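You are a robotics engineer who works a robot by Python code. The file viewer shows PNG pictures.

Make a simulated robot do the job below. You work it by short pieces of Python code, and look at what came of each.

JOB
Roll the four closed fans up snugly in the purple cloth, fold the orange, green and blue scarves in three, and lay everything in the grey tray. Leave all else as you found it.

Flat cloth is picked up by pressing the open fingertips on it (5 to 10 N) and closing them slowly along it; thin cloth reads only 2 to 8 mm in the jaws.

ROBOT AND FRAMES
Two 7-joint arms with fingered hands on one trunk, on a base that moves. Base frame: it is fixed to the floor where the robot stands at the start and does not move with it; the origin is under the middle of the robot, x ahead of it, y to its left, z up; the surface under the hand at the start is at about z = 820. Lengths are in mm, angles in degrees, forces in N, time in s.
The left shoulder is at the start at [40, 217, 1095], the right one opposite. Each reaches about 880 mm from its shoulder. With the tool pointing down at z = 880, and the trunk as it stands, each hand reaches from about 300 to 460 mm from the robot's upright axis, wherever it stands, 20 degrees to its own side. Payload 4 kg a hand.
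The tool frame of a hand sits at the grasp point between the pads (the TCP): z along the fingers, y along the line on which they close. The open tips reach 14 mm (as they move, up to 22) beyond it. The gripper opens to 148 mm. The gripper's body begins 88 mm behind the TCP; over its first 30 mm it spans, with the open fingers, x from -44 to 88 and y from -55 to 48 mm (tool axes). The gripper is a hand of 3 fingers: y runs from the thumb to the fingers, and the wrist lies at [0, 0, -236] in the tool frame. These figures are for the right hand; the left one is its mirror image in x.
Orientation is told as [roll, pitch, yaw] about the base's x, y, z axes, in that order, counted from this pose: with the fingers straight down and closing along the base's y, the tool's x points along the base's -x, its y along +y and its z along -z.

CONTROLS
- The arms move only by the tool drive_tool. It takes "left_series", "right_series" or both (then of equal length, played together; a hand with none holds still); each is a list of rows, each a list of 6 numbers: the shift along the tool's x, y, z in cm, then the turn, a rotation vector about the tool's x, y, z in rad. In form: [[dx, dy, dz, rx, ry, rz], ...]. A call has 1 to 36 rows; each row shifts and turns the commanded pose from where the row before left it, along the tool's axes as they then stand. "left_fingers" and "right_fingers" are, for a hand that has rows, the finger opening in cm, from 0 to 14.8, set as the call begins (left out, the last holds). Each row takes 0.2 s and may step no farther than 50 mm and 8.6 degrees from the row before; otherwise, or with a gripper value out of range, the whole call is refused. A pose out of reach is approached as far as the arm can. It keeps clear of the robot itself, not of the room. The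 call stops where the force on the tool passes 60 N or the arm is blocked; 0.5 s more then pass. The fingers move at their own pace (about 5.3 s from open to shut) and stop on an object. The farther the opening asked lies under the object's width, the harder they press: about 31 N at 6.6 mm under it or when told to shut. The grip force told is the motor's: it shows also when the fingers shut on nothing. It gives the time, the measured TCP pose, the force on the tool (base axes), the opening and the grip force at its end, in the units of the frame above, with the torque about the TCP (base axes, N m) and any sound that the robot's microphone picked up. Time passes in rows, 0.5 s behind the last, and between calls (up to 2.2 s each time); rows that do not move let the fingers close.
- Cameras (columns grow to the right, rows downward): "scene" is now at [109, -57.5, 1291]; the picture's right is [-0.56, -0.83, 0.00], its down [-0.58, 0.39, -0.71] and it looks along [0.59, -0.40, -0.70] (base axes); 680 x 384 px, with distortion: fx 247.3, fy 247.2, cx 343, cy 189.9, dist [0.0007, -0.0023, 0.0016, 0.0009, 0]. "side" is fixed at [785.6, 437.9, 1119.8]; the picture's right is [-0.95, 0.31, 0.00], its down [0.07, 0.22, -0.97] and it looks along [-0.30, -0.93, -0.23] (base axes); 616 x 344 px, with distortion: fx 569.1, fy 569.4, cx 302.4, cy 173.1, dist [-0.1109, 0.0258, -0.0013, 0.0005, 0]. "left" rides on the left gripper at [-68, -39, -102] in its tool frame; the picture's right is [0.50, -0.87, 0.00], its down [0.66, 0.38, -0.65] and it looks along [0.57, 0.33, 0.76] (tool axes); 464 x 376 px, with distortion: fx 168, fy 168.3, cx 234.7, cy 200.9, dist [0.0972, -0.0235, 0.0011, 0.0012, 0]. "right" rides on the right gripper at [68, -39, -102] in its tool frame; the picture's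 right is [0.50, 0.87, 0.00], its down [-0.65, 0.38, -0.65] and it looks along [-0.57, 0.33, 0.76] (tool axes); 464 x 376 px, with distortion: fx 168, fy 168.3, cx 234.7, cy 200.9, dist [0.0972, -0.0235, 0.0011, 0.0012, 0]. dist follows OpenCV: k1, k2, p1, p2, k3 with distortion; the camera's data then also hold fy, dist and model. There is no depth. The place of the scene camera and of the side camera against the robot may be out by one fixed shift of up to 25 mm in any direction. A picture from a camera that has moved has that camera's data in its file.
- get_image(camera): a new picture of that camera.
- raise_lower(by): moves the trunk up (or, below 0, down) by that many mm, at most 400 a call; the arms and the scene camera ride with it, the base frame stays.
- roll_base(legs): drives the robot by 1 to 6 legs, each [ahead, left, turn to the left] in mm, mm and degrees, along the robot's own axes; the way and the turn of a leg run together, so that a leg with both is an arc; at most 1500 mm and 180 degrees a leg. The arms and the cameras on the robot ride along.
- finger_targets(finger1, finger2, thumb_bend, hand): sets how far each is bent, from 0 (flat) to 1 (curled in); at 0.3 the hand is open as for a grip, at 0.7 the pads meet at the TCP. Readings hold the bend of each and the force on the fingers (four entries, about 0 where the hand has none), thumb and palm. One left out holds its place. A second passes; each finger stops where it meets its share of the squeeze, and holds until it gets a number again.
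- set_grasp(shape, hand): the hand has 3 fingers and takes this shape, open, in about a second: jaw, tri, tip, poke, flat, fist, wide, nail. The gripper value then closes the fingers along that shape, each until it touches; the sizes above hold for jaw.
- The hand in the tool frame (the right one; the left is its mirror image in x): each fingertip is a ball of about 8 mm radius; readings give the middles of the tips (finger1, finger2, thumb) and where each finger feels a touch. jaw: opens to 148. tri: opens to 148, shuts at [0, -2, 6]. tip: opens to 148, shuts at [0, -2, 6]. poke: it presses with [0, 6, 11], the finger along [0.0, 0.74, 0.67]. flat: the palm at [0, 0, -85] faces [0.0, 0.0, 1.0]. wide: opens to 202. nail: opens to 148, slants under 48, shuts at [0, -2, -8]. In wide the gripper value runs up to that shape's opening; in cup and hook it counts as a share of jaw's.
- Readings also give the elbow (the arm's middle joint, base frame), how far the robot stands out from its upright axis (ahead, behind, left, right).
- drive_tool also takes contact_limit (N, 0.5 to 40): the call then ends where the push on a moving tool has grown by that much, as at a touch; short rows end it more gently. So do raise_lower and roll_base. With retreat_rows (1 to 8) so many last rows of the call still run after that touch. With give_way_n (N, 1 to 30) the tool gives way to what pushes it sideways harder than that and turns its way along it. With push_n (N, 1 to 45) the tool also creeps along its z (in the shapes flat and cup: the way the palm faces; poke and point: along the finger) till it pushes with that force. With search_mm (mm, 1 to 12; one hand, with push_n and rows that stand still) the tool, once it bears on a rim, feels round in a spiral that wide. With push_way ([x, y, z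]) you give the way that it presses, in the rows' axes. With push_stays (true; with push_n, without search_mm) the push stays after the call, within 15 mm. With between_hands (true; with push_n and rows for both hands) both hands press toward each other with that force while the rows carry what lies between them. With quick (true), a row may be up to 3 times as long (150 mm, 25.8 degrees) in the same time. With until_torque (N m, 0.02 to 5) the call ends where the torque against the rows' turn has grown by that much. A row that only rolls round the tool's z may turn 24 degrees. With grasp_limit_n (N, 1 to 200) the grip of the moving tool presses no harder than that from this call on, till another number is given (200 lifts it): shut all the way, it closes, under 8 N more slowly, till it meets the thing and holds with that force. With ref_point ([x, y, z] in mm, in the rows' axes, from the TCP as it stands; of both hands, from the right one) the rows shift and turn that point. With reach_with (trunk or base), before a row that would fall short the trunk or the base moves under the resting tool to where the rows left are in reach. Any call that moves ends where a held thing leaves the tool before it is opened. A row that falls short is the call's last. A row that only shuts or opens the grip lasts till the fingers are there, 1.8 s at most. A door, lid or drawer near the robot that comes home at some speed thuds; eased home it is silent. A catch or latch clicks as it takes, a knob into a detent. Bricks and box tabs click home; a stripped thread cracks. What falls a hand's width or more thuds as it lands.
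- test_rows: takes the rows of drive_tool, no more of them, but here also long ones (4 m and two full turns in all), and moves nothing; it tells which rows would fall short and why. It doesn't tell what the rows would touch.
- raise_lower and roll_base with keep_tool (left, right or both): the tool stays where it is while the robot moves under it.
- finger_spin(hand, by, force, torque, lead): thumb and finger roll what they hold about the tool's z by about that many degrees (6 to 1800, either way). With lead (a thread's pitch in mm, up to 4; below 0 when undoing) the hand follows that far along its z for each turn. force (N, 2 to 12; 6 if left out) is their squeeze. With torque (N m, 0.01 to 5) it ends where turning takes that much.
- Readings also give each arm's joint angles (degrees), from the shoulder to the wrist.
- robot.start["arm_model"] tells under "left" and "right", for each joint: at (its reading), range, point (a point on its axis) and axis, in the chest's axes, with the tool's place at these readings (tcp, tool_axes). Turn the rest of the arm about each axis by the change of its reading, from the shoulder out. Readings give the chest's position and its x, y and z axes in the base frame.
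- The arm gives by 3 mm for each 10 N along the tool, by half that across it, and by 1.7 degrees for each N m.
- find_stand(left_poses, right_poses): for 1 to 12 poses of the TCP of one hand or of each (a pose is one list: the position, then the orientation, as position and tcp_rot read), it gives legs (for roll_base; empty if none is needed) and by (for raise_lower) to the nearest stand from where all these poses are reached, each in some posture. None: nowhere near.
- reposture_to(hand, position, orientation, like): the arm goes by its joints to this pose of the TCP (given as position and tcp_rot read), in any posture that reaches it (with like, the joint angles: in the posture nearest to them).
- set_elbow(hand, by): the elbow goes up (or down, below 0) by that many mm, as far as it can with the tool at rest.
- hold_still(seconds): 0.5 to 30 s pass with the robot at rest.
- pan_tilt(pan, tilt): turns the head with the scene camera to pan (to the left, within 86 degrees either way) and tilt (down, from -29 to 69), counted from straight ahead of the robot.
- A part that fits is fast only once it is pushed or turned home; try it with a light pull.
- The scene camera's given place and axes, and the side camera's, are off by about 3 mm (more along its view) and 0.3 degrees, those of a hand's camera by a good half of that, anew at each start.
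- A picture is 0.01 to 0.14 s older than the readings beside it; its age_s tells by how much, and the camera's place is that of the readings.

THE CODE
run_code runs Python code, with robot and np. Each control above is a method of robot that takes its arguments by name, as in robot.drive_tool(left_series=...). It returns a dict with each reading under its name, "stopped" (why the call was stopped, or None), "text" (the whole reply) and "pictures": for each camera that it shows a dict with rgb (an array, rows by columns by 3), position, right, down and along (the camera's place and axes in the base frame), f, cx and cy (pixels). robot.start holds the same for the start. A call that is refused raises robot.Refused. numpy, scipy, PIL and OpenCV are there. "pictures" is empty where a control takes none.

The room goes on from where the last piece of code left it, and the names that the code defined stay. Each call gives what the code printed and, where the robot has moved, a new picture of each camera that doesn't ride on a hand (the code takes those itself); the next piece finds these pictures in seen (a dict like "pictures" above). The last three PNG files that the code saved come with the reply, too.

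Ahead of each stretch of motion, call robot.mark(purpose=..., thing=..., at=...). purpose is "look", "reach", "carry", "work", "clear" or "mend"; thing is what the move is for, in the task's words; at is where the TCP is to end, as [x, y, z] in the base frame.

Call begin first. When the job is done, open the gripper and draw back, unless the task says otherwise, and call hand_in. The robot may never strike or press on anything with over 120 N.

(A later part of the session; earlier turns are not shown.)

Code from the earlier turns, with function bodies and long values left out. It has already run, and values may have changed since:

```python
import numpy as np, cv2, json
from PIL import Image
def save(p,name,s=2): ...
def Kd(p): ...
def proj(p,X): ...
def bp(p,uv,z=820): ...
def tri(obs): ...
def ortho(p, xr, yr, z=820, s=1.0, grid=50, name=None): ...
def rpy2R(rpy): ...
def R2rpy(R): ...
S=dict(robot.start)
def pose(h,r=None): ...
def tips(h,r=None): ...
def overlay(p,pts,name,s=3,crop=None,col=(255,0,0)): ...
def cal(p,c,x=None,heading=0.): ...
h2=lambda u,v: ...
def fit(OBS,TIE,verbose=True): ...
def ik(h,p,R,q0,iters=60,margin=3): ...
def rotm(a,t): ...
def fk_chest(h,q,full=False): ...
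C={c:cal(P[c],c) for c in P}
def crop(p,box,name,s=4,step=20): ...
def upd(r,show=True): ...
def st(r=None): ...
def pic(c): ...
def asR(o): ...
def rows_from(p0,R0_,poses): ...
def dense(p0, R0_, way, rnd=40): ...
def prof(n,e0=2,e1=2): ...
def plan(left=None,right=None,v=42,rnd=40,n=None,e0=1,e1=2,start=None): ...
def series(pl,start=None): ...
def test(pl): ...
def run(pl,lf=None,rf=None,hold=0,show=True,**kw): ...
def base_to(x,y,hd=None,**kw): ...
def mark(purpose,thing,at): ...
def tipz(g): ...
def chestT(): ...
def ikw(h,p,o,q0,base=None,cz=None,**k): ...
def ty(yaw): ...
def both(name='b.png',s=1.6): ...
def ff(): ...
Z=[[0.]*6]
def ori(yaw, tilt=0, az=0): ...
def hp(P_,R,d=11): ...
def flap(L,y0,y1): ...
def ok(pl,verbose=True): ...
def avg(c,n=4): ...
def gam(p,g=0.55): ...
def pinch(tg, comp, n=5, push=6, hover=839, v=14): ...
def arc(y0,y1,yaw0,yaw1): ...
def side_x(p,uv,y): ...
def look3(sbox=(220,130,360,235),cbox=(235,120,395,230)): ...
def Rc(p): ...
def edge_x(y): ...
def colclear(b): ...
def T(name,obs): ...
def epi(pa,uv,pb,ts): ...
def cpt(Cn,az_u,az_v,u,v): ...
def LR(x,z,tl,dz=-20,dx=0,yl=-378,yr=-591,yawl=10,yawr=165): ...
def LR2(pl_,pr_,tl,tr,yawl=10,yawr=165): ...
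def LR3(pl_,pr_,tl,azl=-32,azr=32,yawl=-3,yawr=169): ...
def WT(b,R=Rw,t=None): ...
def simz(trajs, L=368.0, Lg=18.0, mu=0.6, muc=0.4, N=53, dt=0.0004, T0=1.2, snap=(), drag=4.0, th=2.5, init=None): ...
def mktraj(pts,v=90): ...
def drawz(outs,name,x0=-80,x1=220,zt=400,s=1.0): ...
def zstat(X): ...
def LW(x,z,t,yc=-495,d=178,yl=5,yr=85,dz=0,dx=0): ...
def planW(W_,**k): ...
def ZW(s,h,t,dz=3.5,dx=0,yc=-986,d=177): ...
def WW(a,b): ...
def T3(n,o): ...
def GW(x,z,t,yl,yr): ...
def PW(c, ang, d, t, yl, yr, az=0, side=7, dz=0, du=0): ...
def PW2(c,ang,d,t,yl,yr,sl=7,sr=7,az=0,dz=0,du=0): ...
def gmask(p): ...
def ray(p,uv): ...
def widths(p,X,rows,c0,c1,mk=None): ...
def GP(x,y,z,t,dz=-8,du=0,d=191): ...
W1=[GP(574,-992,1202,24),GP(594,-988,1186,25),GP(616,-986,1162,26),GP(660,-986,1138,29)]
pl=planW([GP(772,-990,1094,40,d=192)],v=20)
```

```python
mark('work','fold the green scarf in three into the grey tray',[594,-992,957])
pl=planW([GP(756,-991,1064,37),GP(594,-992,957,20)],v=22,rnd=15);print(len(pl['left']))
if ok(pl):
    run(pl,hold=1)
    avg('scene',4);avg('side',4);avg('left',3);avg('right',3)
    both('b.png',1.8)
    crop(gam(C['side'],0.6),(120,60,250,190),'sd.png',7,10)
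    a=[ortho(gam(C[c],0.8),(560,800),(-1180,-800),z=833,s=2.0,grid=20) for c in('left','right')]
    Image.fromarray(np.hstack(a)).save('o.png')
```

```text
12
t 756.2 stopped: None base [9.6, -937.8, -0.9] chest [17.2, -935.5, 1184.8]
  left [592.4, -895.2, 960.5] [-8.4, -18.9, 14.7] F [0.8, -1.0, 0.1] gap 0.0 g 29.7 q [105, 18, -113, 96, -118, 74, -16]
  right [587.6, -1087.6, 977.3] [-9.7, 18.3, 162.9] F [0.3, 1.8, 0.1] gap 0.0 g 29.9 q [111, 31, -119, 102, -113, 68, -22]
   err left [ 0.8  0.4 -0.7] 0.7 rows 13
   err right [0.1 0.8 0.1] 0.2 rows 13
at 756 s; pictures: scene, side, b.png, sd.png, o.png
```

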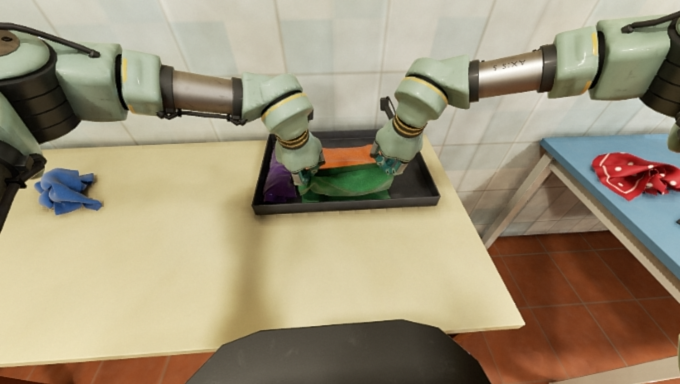

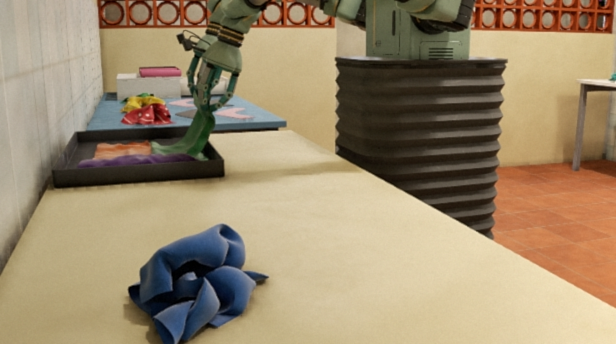

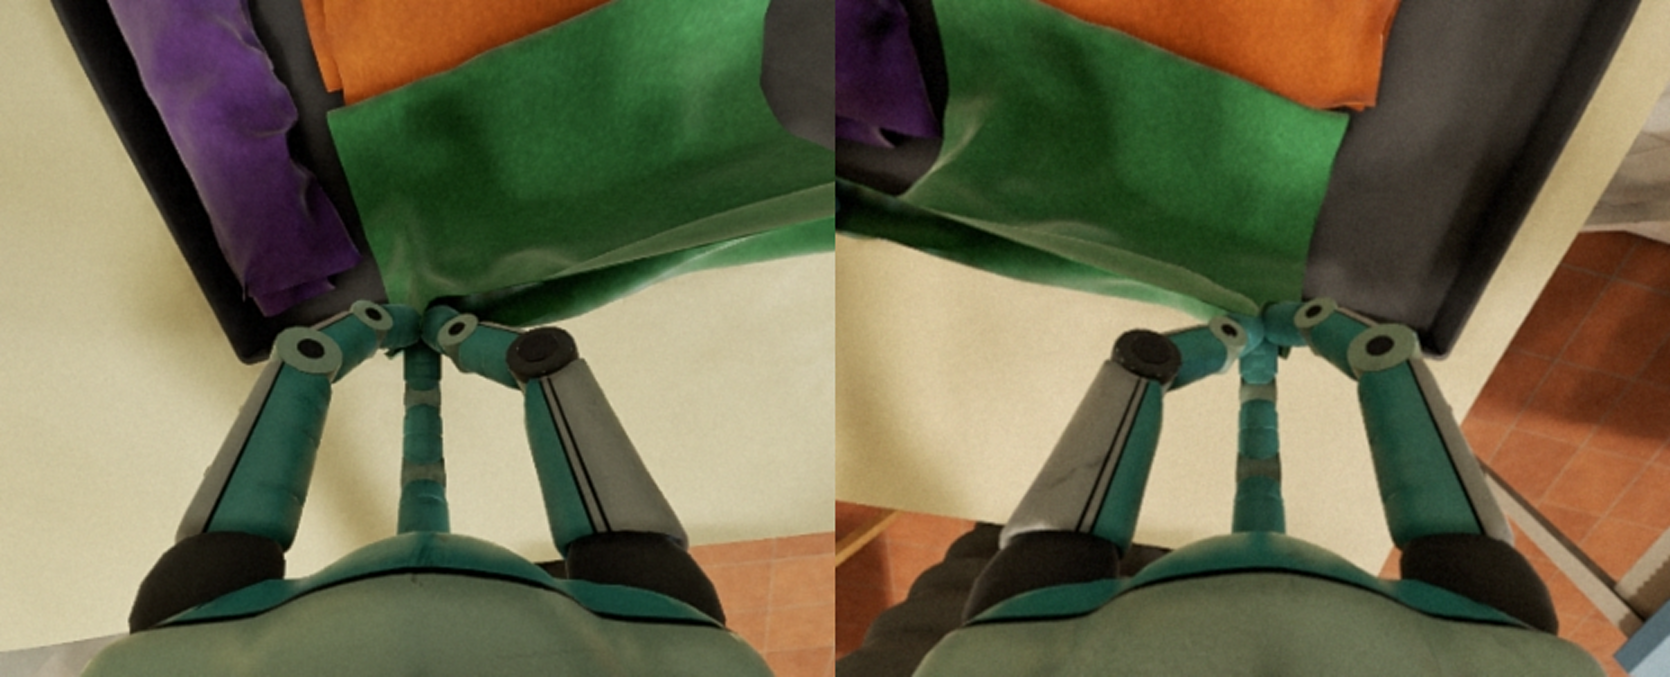

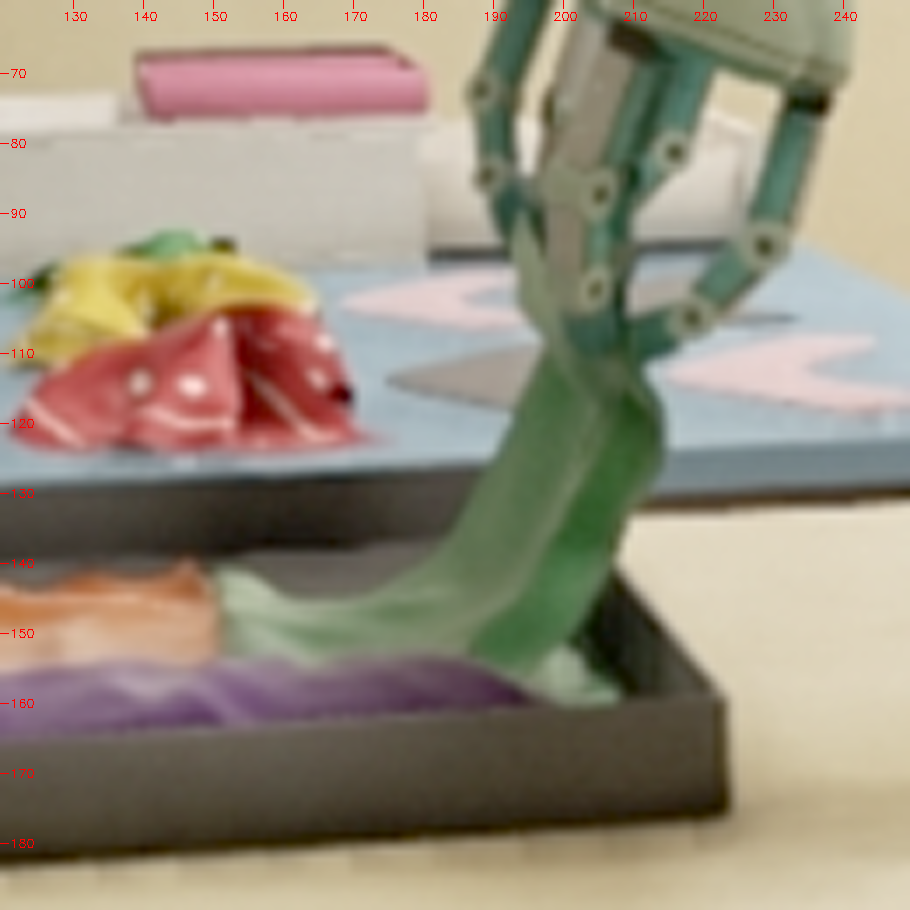

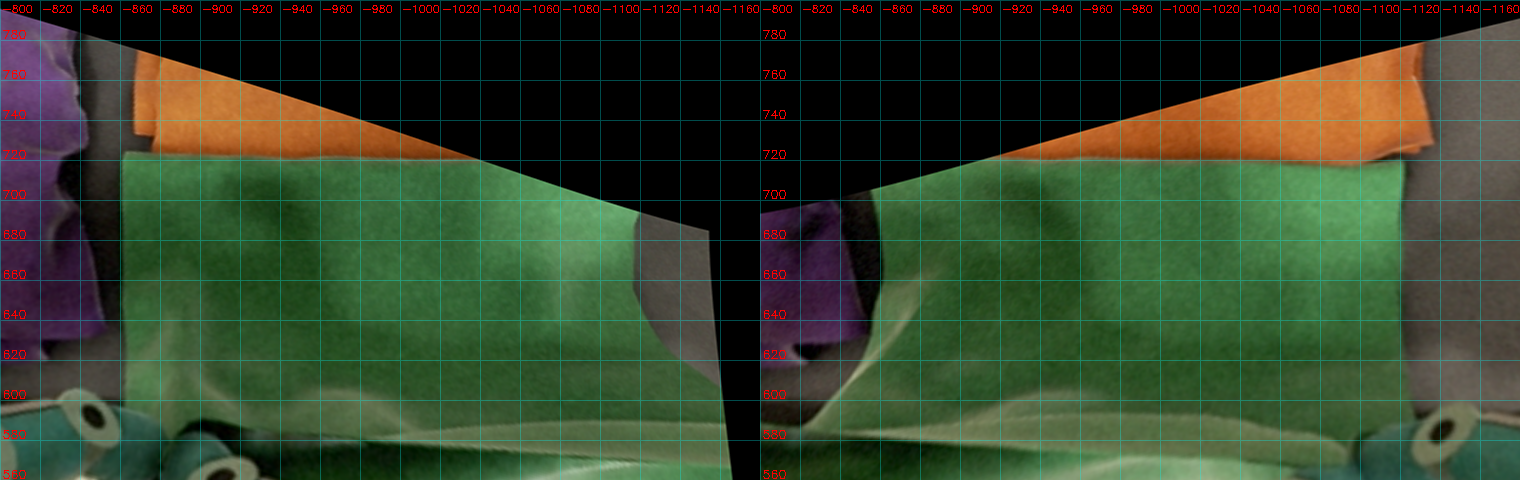

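```python
mark('work','fold the green scarf in three into the grey tray',[696,-991,844])
pl=planW([GP(598,-992,935,20,dz=-8),GP(640,-991,897,20,dz=-5,du=-5),GP(684,-991,856,19,dz=-1,du=-8)],v=16,rnd=15);print(len(pl['left']))
if ok(pl):
    run(pl,hold=1)
    avg('scene',4);avg('side',4);avg('left',3);avg('right',3)
    both('b.png',1.8)
    crop(gam(C['side'],0.6),(120,80,250,190),'sd.png',8,10)
    a=[ortho(gam(C[c],0.8),(560,800),(-1180,-800),z=835,s=2.0,grid=20) for c in('left','right','scene')]
    Image.fromarray(np.vstack([np.hstack(a[:2]),np.hstack([a[2],np.zeros_like(a[2])])])).save('o.png')
```

```text
11
t 759.1 stopped: None base [9.6, -937.8, -0.9] chest [18.0, -935.5, 1184.8]
  left [673.5, -895.3, 866.9] [-8.6, -17.3, 14.4] F [0.6, -1.0, -0.2] gap 0.0 g 30.1 q [92, 12, -113, 68, -114, 66, -32]
  right [685.9, -1088.6, 868.8] [-9.2, 17.2, 163.1] F [0.1, 1.6, -0.2] gap 0.0 g 29.6 q [94, 21, -117, 70, -106, 60, -40]
   err left [-0.3 -0.9 -0.4] 0.1 rows 12
   err right [ 0.1 -1.  -0.5] 0.1 rows 12
at 759 s; pictures: scene, side, b.png, sd.png, o.png
```

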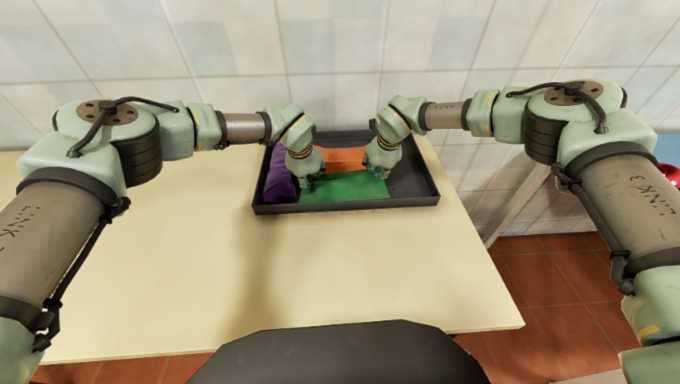

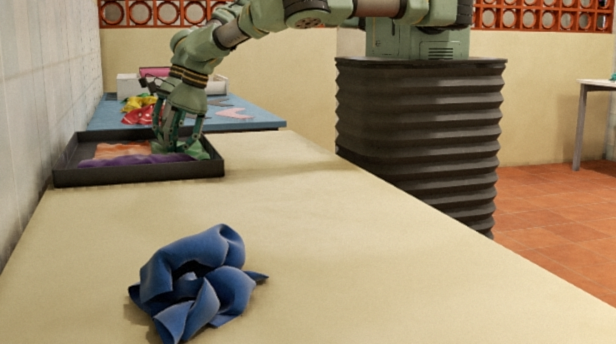

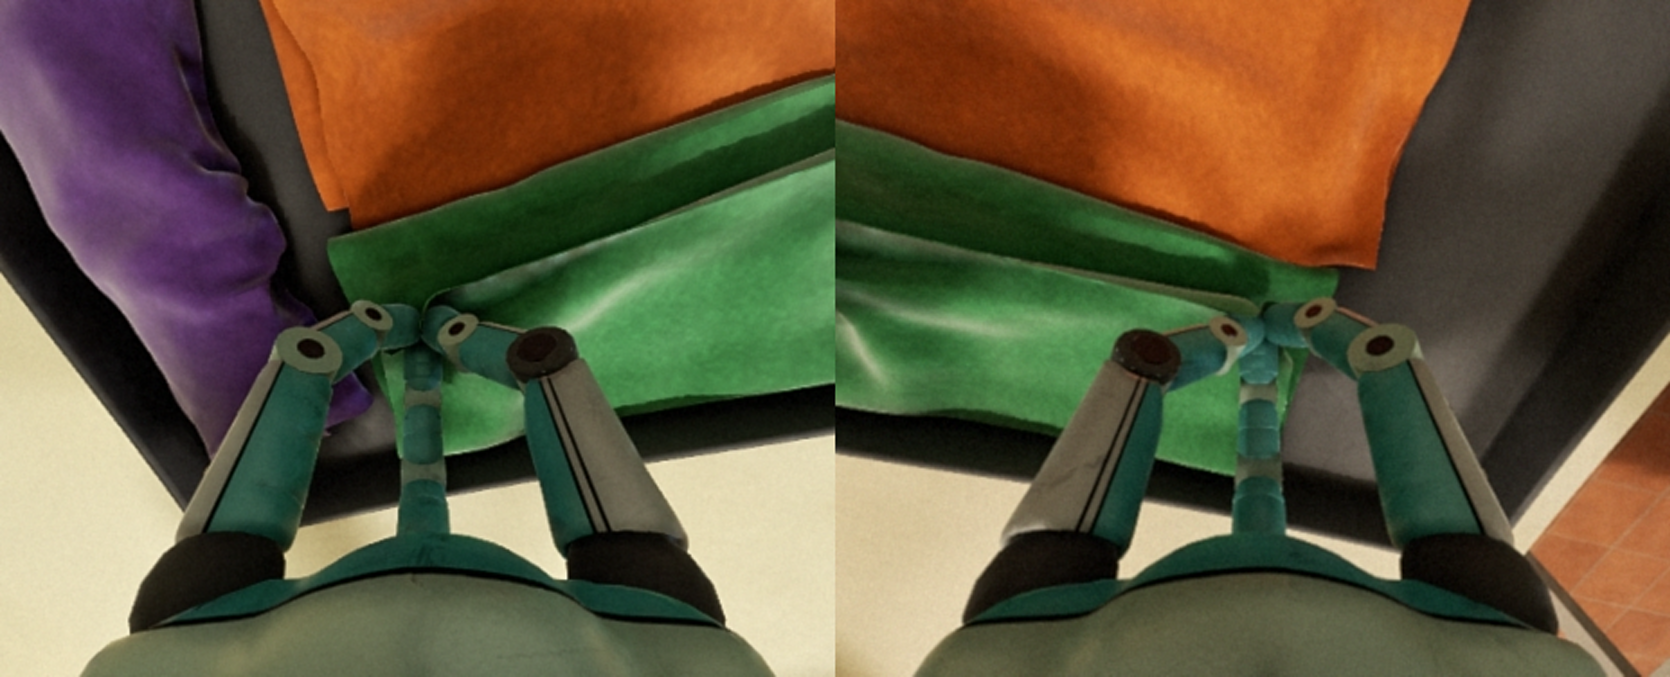

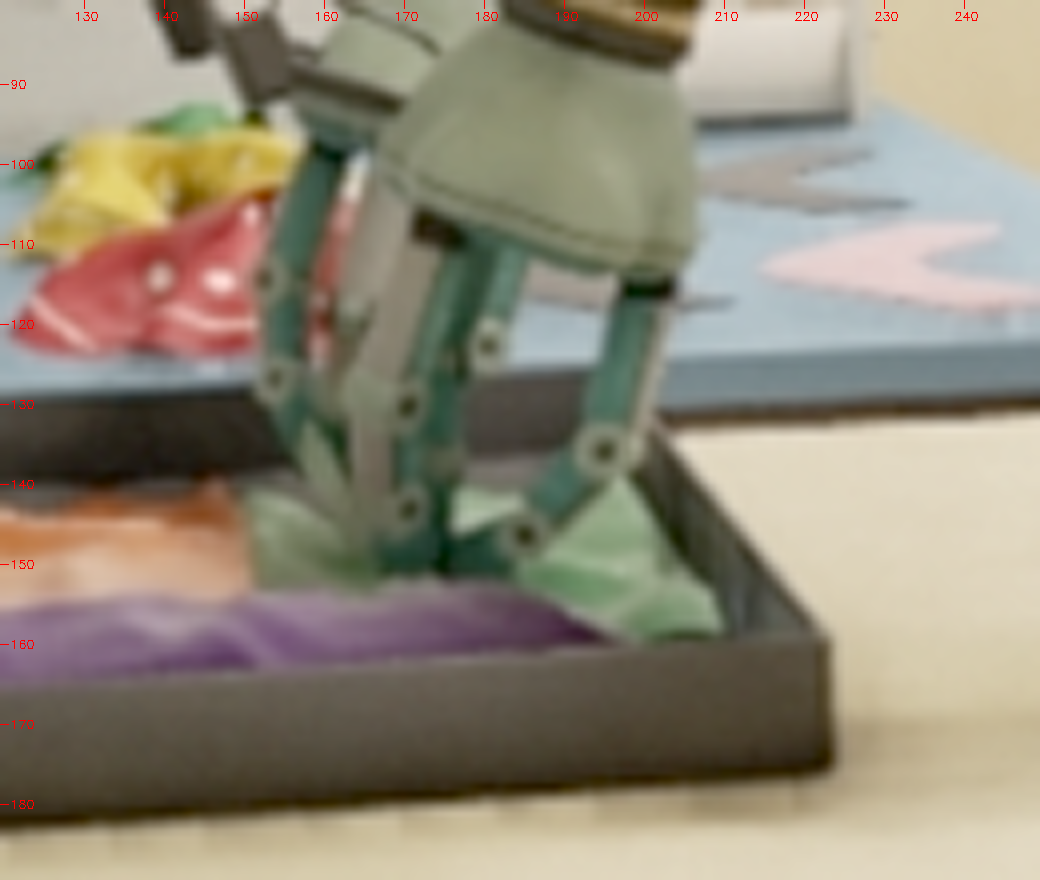

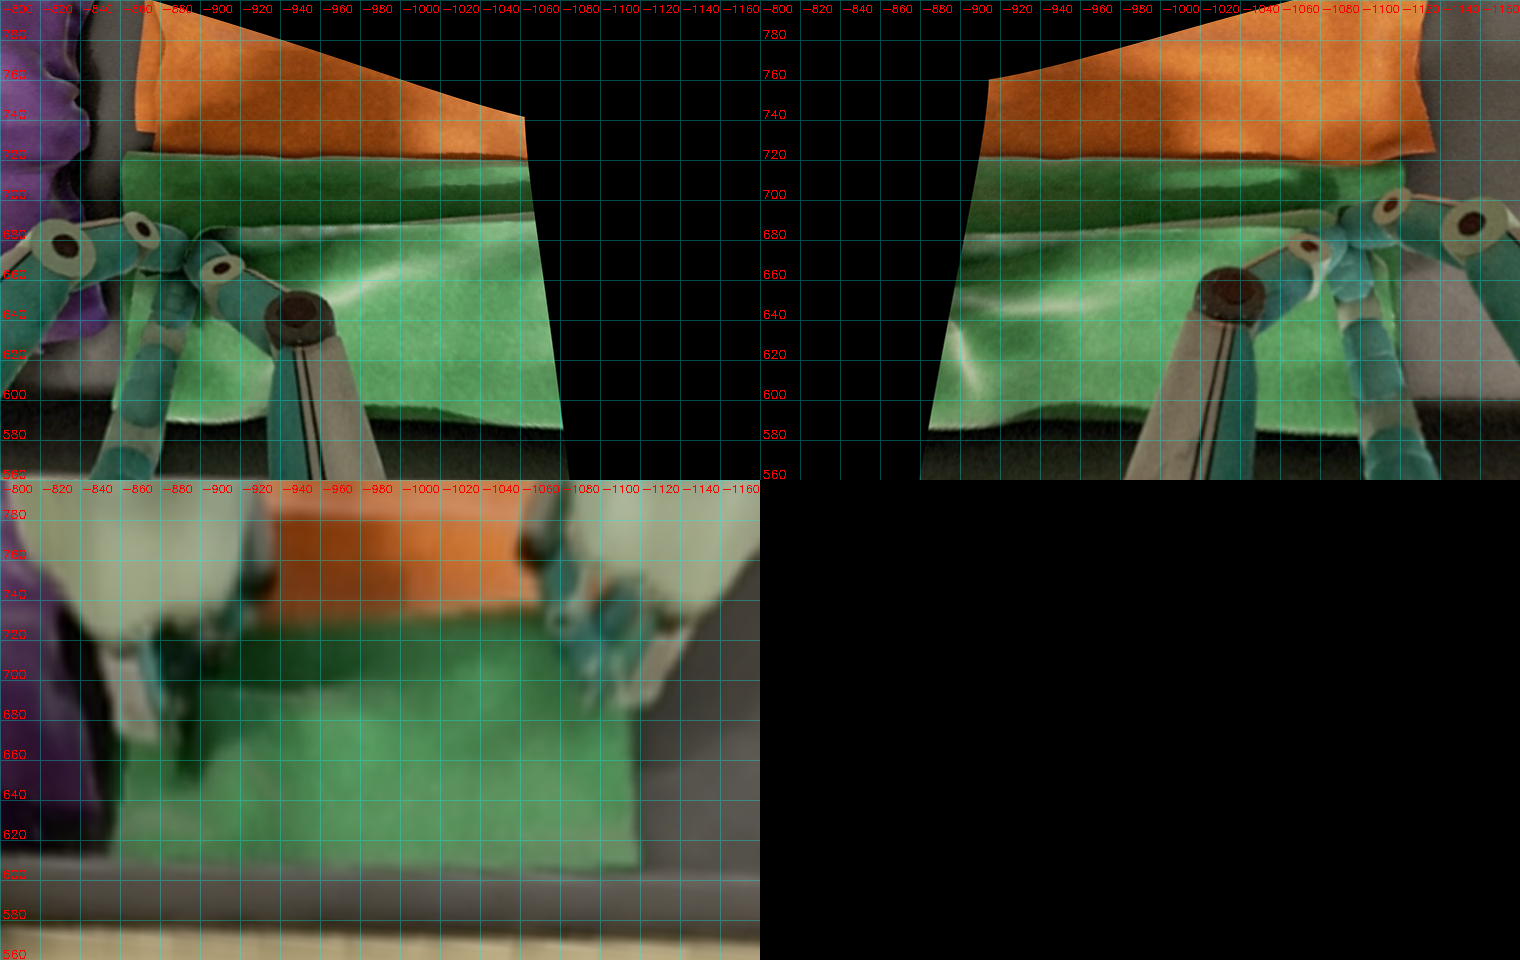

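```python
mark('work','fold the green scarf in three into the grey tray',[703,-992,841])
pl=planW([GP(703,-992,840,19,dz=0,du=-7)],v=9);print(len(pl['left']))
if ok(pl):
    run(pl)
    mark('clear','green scarf',[690,-895,930])
    W1=[GP(704,-992,841,19,dz=0,du=-7,d=194),GP(712,-992,864,19,dz=0,du=-6,d=200),GP(696,-992,925,16,dz=0,du=0,d=204)]
    pl=planW(W1,v=22,rnd=12,e0=5,e1=2)
    if ok(pl): run(pl,lf=30,rf=30)
    avg('scene',4);avg('side',4);avg('left',3);avg('right',3)
    both('b.png',1.8)
    crop(gam(C['side'],0.6),(120,100,250,190),'sd.png',8,10)
    a=[ortho(gam(C[c],0.8),(560,800),(-1180,-800),z=833,s=2.0,grid=20) for c in('left','right','scene')]
    Image.fromarray(np.vstack([np.hstack(a[:2]),np.hstack([a[2],np.zeros_like(a[2])])])).save('o.png')
```

```text
4
t 760.3 stopped: None base [9.6, -937.8, -0.9] chest [18.1, -935.4, 1184.8]
  left [693.9, -895.7, 852.5] [-8.6, -17.2, 14.4] F [0.2, -0.8, 0.0] gap 0.0 g 29.7 q [89, 9, -112, 60, -111, 65, -38]
  right [704.2, -1088.6, 852.3] [-9.2, 17.1, 163.1] F [-0.4, 1.4, -0.1] gap 0.0 g 30.2 q [91, 18, -116, 61, -104, 59, -45]
   err left [ 0.1 -0.2  0.2] 0.2 rows 4
   err right [ 0.4 -0.1  0. ] 0.1 rows 4
t 762.4 stopped: None base [9.6, -937.8, -0.9] chest [18.0, -935.4, 1184.8]
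  left [694.0, -888.5, 937.3] [-7.6, -14.7, 14.2] F [0.4, 0.2, -1.0] gap 30.2 g 0.2 q [97, 10, -111, 60, -105, 75, -46]
  right [690.1, -1094.8, 937.2] [-8.7, 14.5, 163.0] F [0.1, 0.2, 0.0] gap 29.7 g 0.1 q [100, 21, -116, 67, -100, 69, -49]
   err left [-0.6  0.6 -0.2] 0.2 rows 7
   err right [-0.2  0.1 -0.3] 0.4 rows 7
at 762 s; pictures: scene, side, b.png, sd.png, o.png
```

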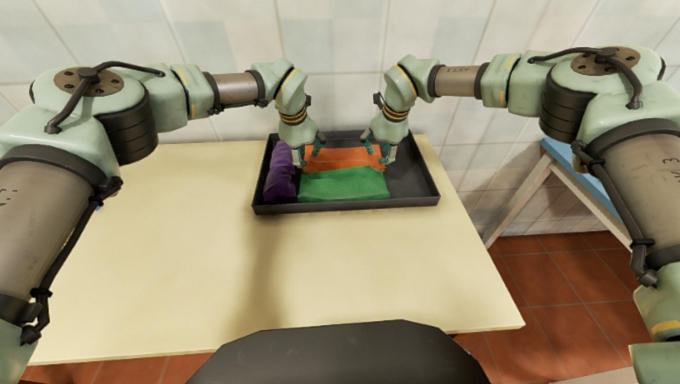

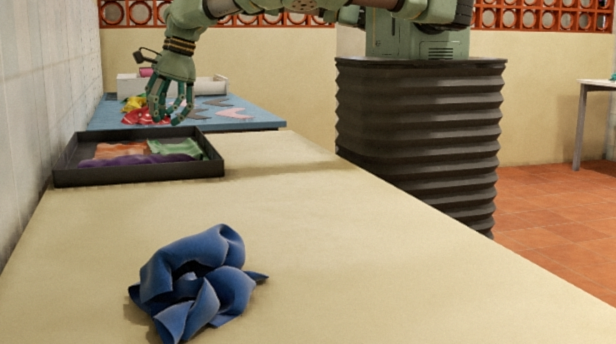

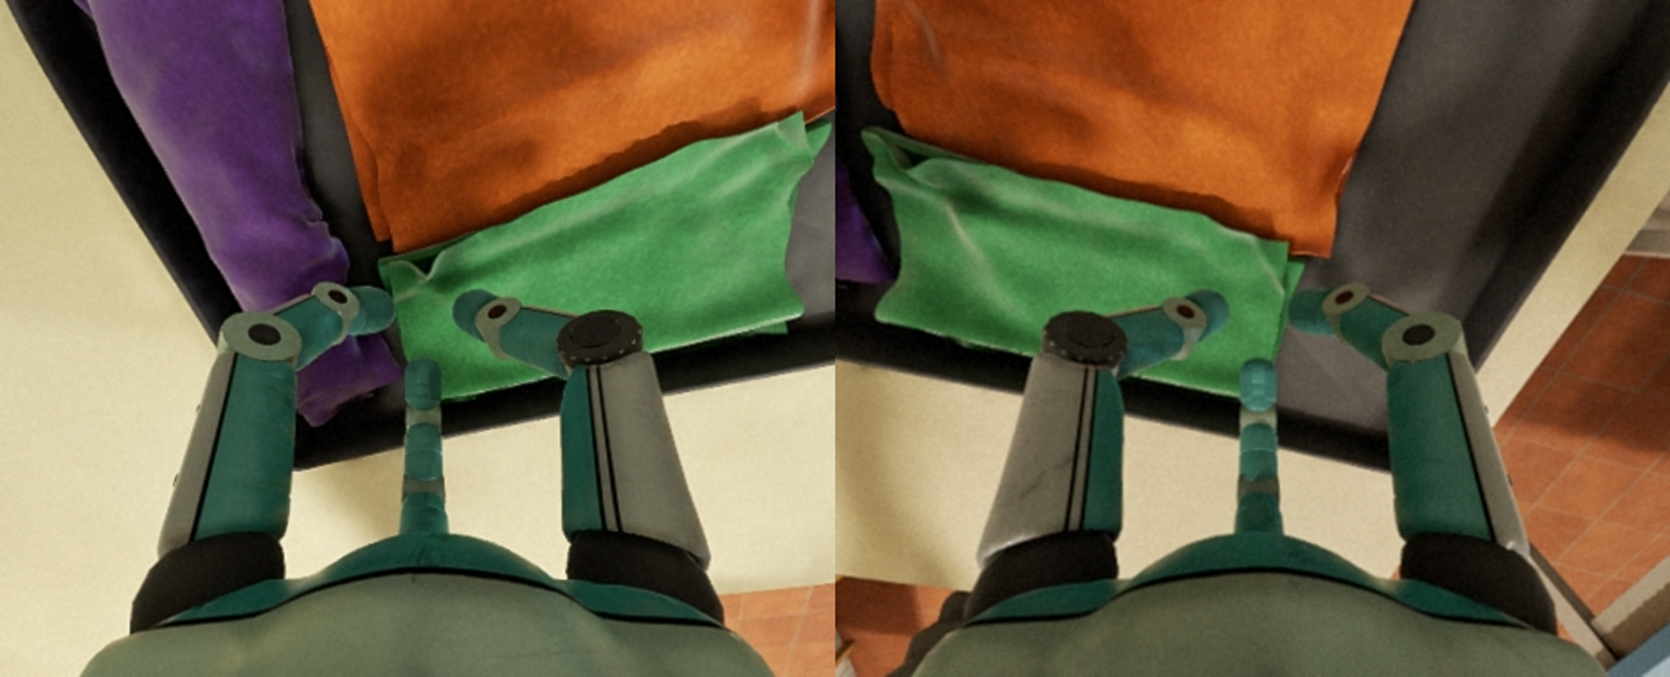

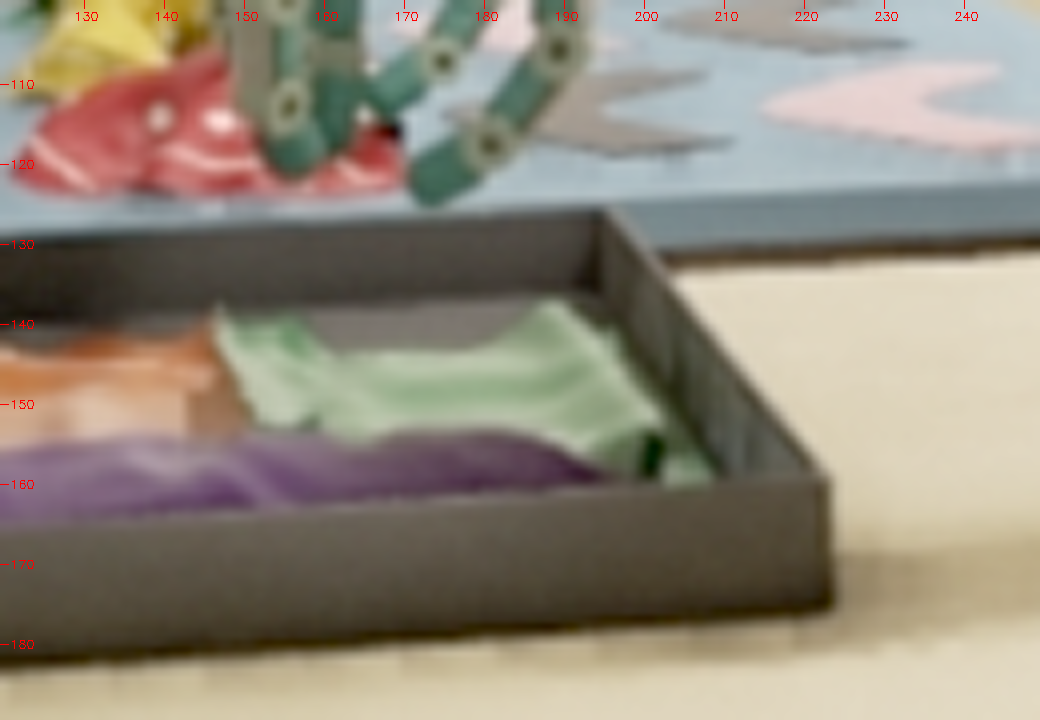

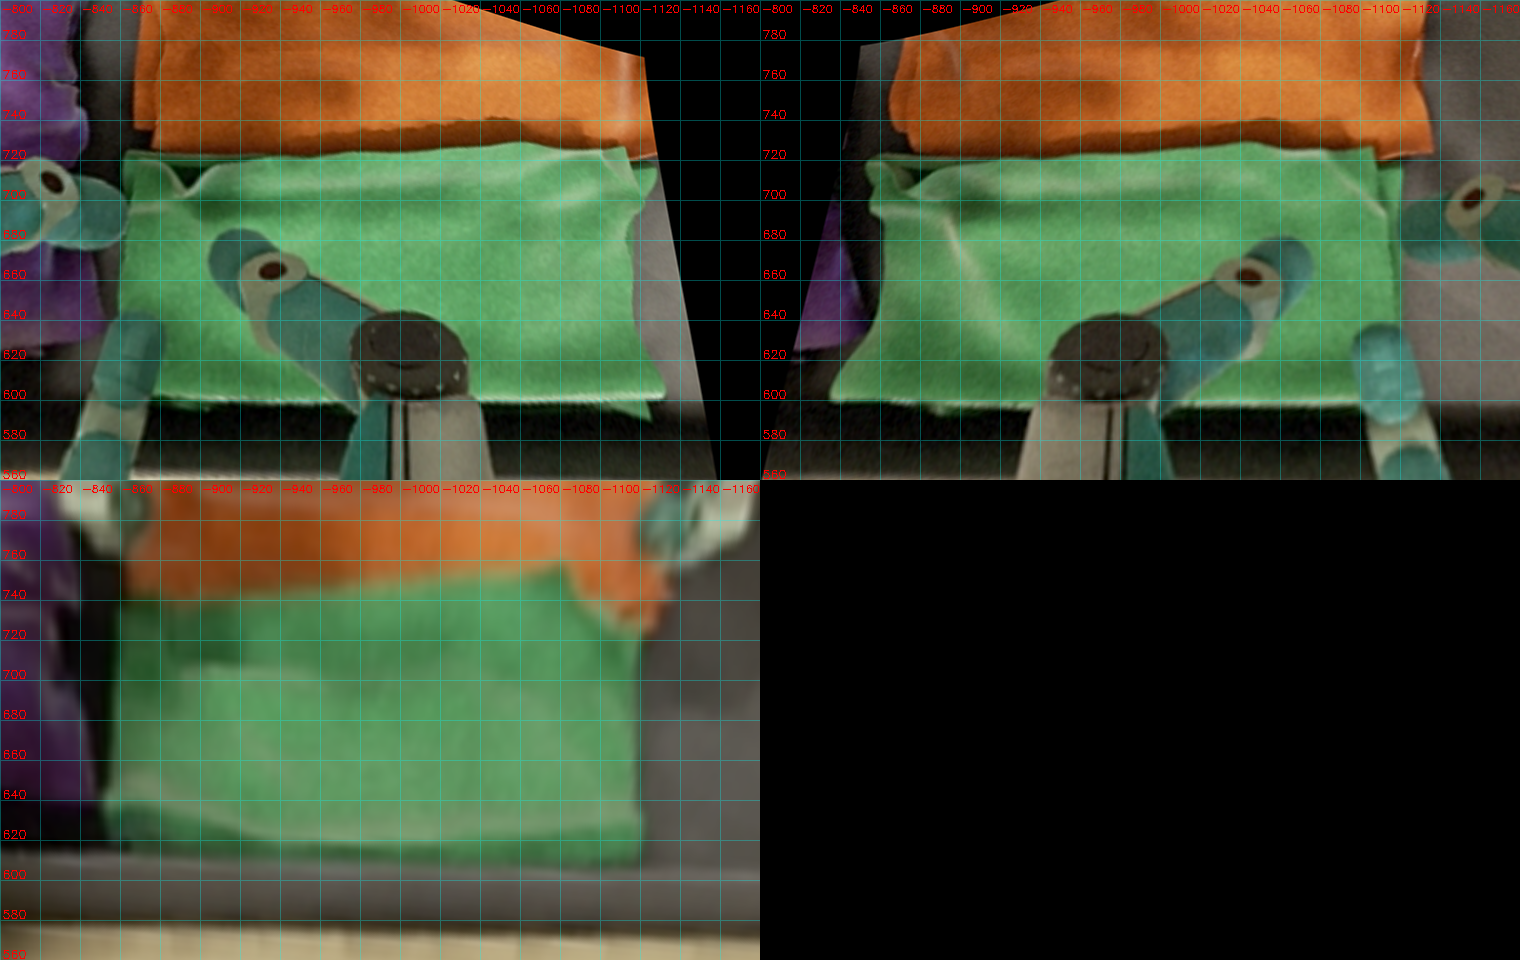

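```python
mark('work','press the green scarf\'s fold flat',[643,-918,850])
Rl=ori(88.8);Rr=ori(88.8)
pl=plan(left=[([660,-908,925],ori(55,5)),([643,-918,885],Rl)],right=[([657,-1072,925],ori(125,5)),([640,-1064,885],Rr)],v=20,rnd=25)
print(len(pl['left']))
if ok(pl):
    run(pl,lf=80,rf=80)
    print(tips('left').round(1),tips('right').round(1))
    both('b.png',1.8);crop(gam(avg('side',3),0.6),(120,80,250,190),'sd.png',8,10)
```

```text
23
t 768.7 stopped: None base [9.6, -937.8, -0.9] chest [18.0, -935.5, 1184.8]
  left [642.9, -918.0, 885.1] [0.1, 0.0, 88.8] F [0.2, -0.1, 0.1] gap 79.0 g 0.1 q [91, 0, -111, 45, -101, 91, 15]
  right [640.0, -1064.1, 885.4] [0.1, 0.1, 88.7] F [0.3, -0.4, 0.6] gap 79.9 g 0.1 q [95, 12, -117, 57, -96, 85, 16]
   err left [-0.1  0.   0.1] 0.1 rows 23
   err right [ 0.  -0.1  0.4] 0.2 rows 23
[[ 619.9 -877.6  878.9]
 [ 618.  -959.3  878.7]
 [ 690.6 -918.3  878.4]] [[  615.1 -1104.5   880.3]
 [  616.3 -1021.7   880. ]
 [  688.  -1065.2   878.8]]
at 769 s; pictures: scene, side, b.png, sd.png
```

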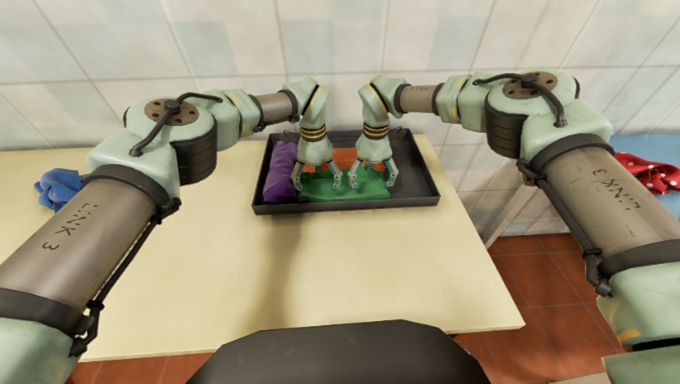

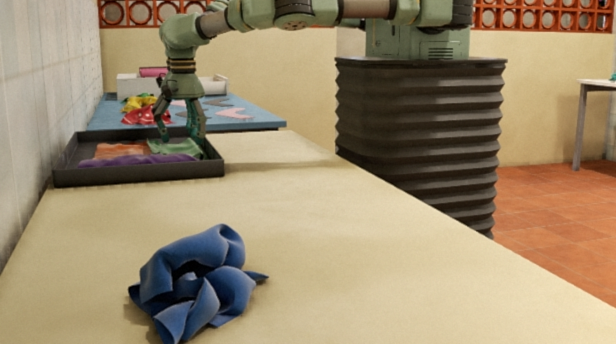

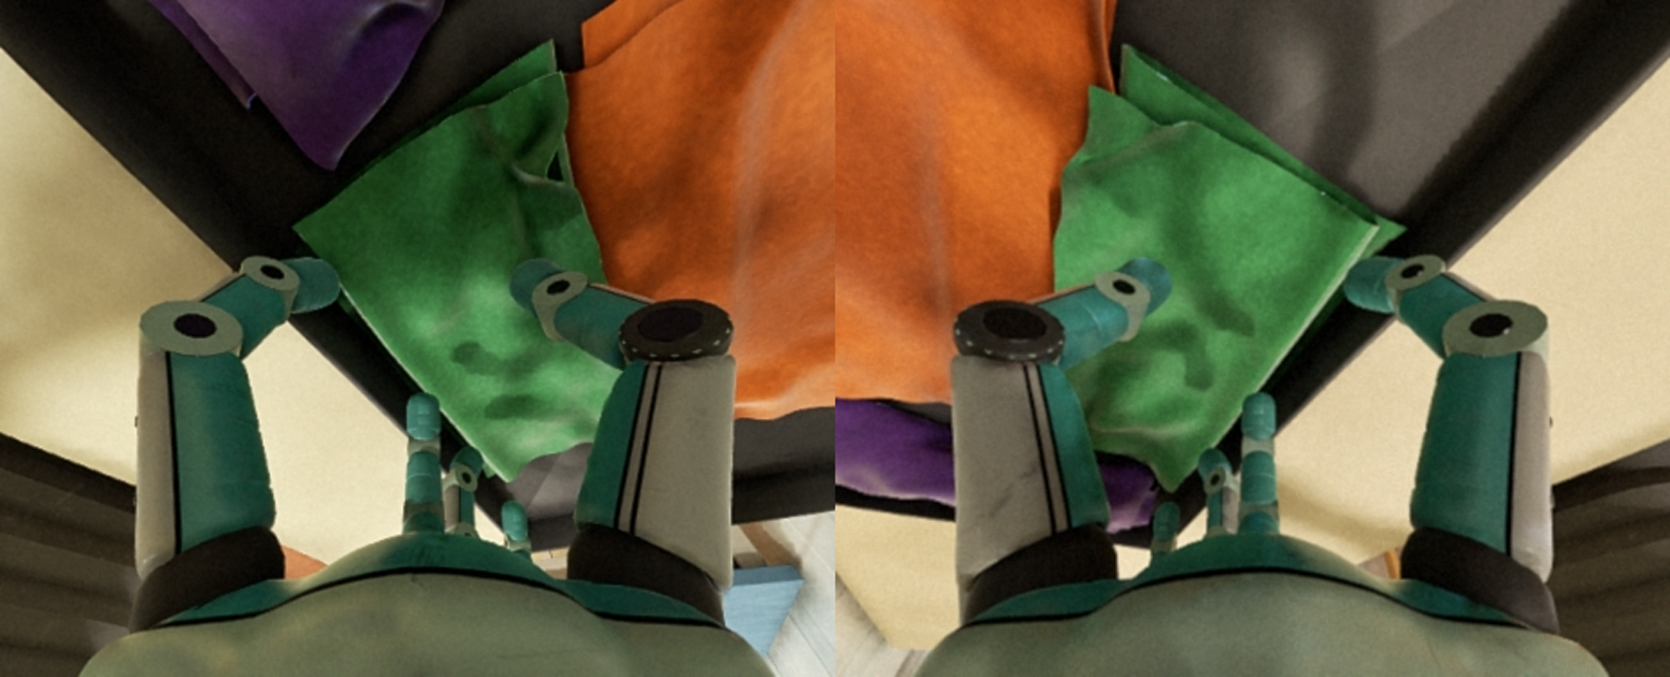

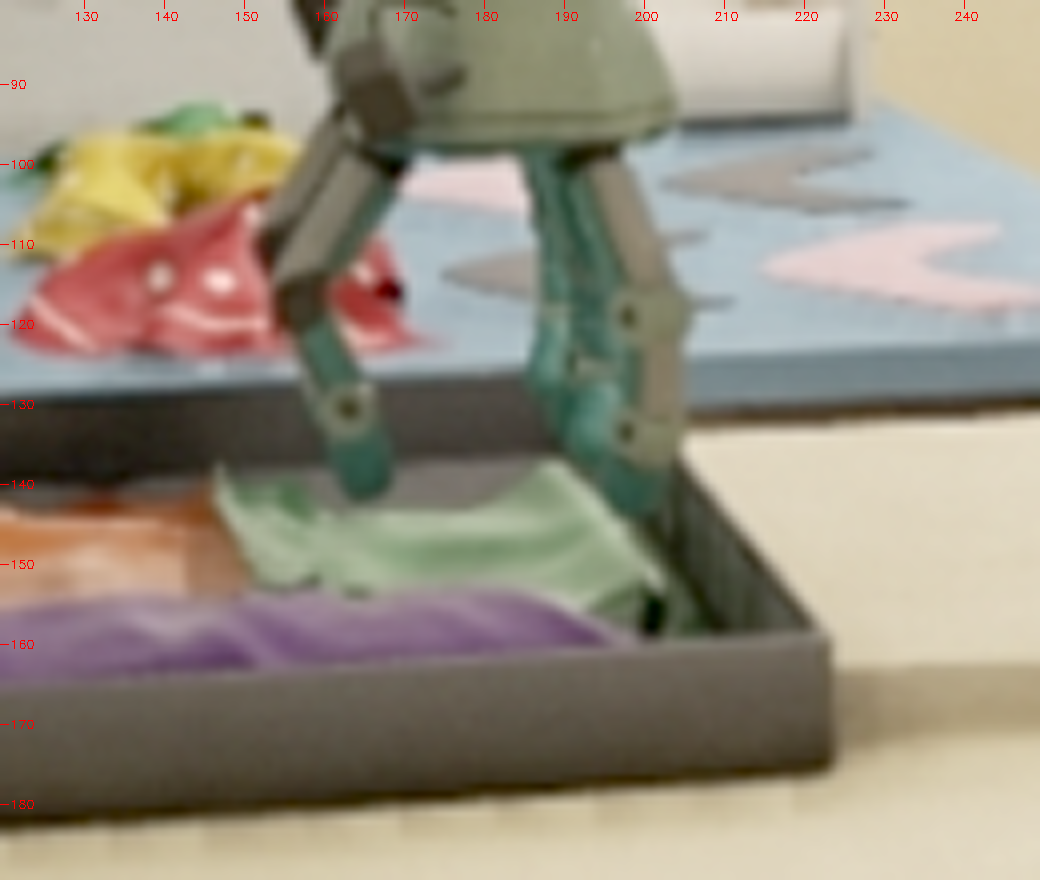

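```python
pl=plan(left=[([643,-918,847],Rl)],right=[([641,-1064,847],Rr)],v=14)
if ok(pl):
    run(pl,show=False);print(S['left_ft_force'],S['right_ft_force'])
    upd(robot.drive_tool(left_series=Z*4,right_series=Z*4,push_n=4),show=False);print(S['left_position'],S['left_ft_force'],S['right_position'],S['right_ft_force'])
    mark('clear','green scarf',[620,-900,960])
    pl=plan(left=[([643,-918,885],Rl),([625,-905,960],ori(70))],right=[([641,-1064,885],Rr),([622,-1078,960],ori(110))],v=30,rnd=20,e0=2)
    if ok(pl): run(pl,lf=60,rf=60)
    avg('scene',4);avg('side',4);avg('left',3);avg('right',3)
    both('b.png',1.8)
    crop(gam(C['side'],0.6),(120,100,250,190),'sd.png',8,10)
    a=[ortho(gam(C[c],0.8),(560,800),(-1180,-800),z=833,s=2.0,grid=20) for c in('left','right','scene')]
    Image.fromarray(np.vstack([np.hstack(a[:2]),np.hstack([a[2],np.zeros_like(a[2])])])).save('o.png')
```

```text
[0.0, 0.4, 0.3] [0.6, -0.5, 0.8]
[643.0, -918.3, 843.0] [0.8, -0.4, 2.8] [641.4, -1063.7, 844.8] [0.7, -0.7, 2.6]
t 773.7 stopped: None base [9.6, -937.8, -0.9] chest [17.8, -935.4, 1184.8]
  left [623.9, -904.2, 958.9] [-0.2, -0.1, 70.1] F [0.7, 0.3, -0.5] gap 60.1 g 0.0 q [100, 6, -111, 59, -100, 94, 1]
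  right [621.3, -1078.1, 959.4] [-0.4, 0.1, 110.0] F [0.3, -0.3, -0.2] gap 59.0 g 0.1 q [104, 18, -117, 68, -95, 89, -3]
   err left [-1.1  0.8 -1.1] 0.2 rows 7
   err right [-0.7 -0.1 -0.6] 0.4 rows 7
at 774 s; pictures: scene, side, b.png, sd.png, o.png
```

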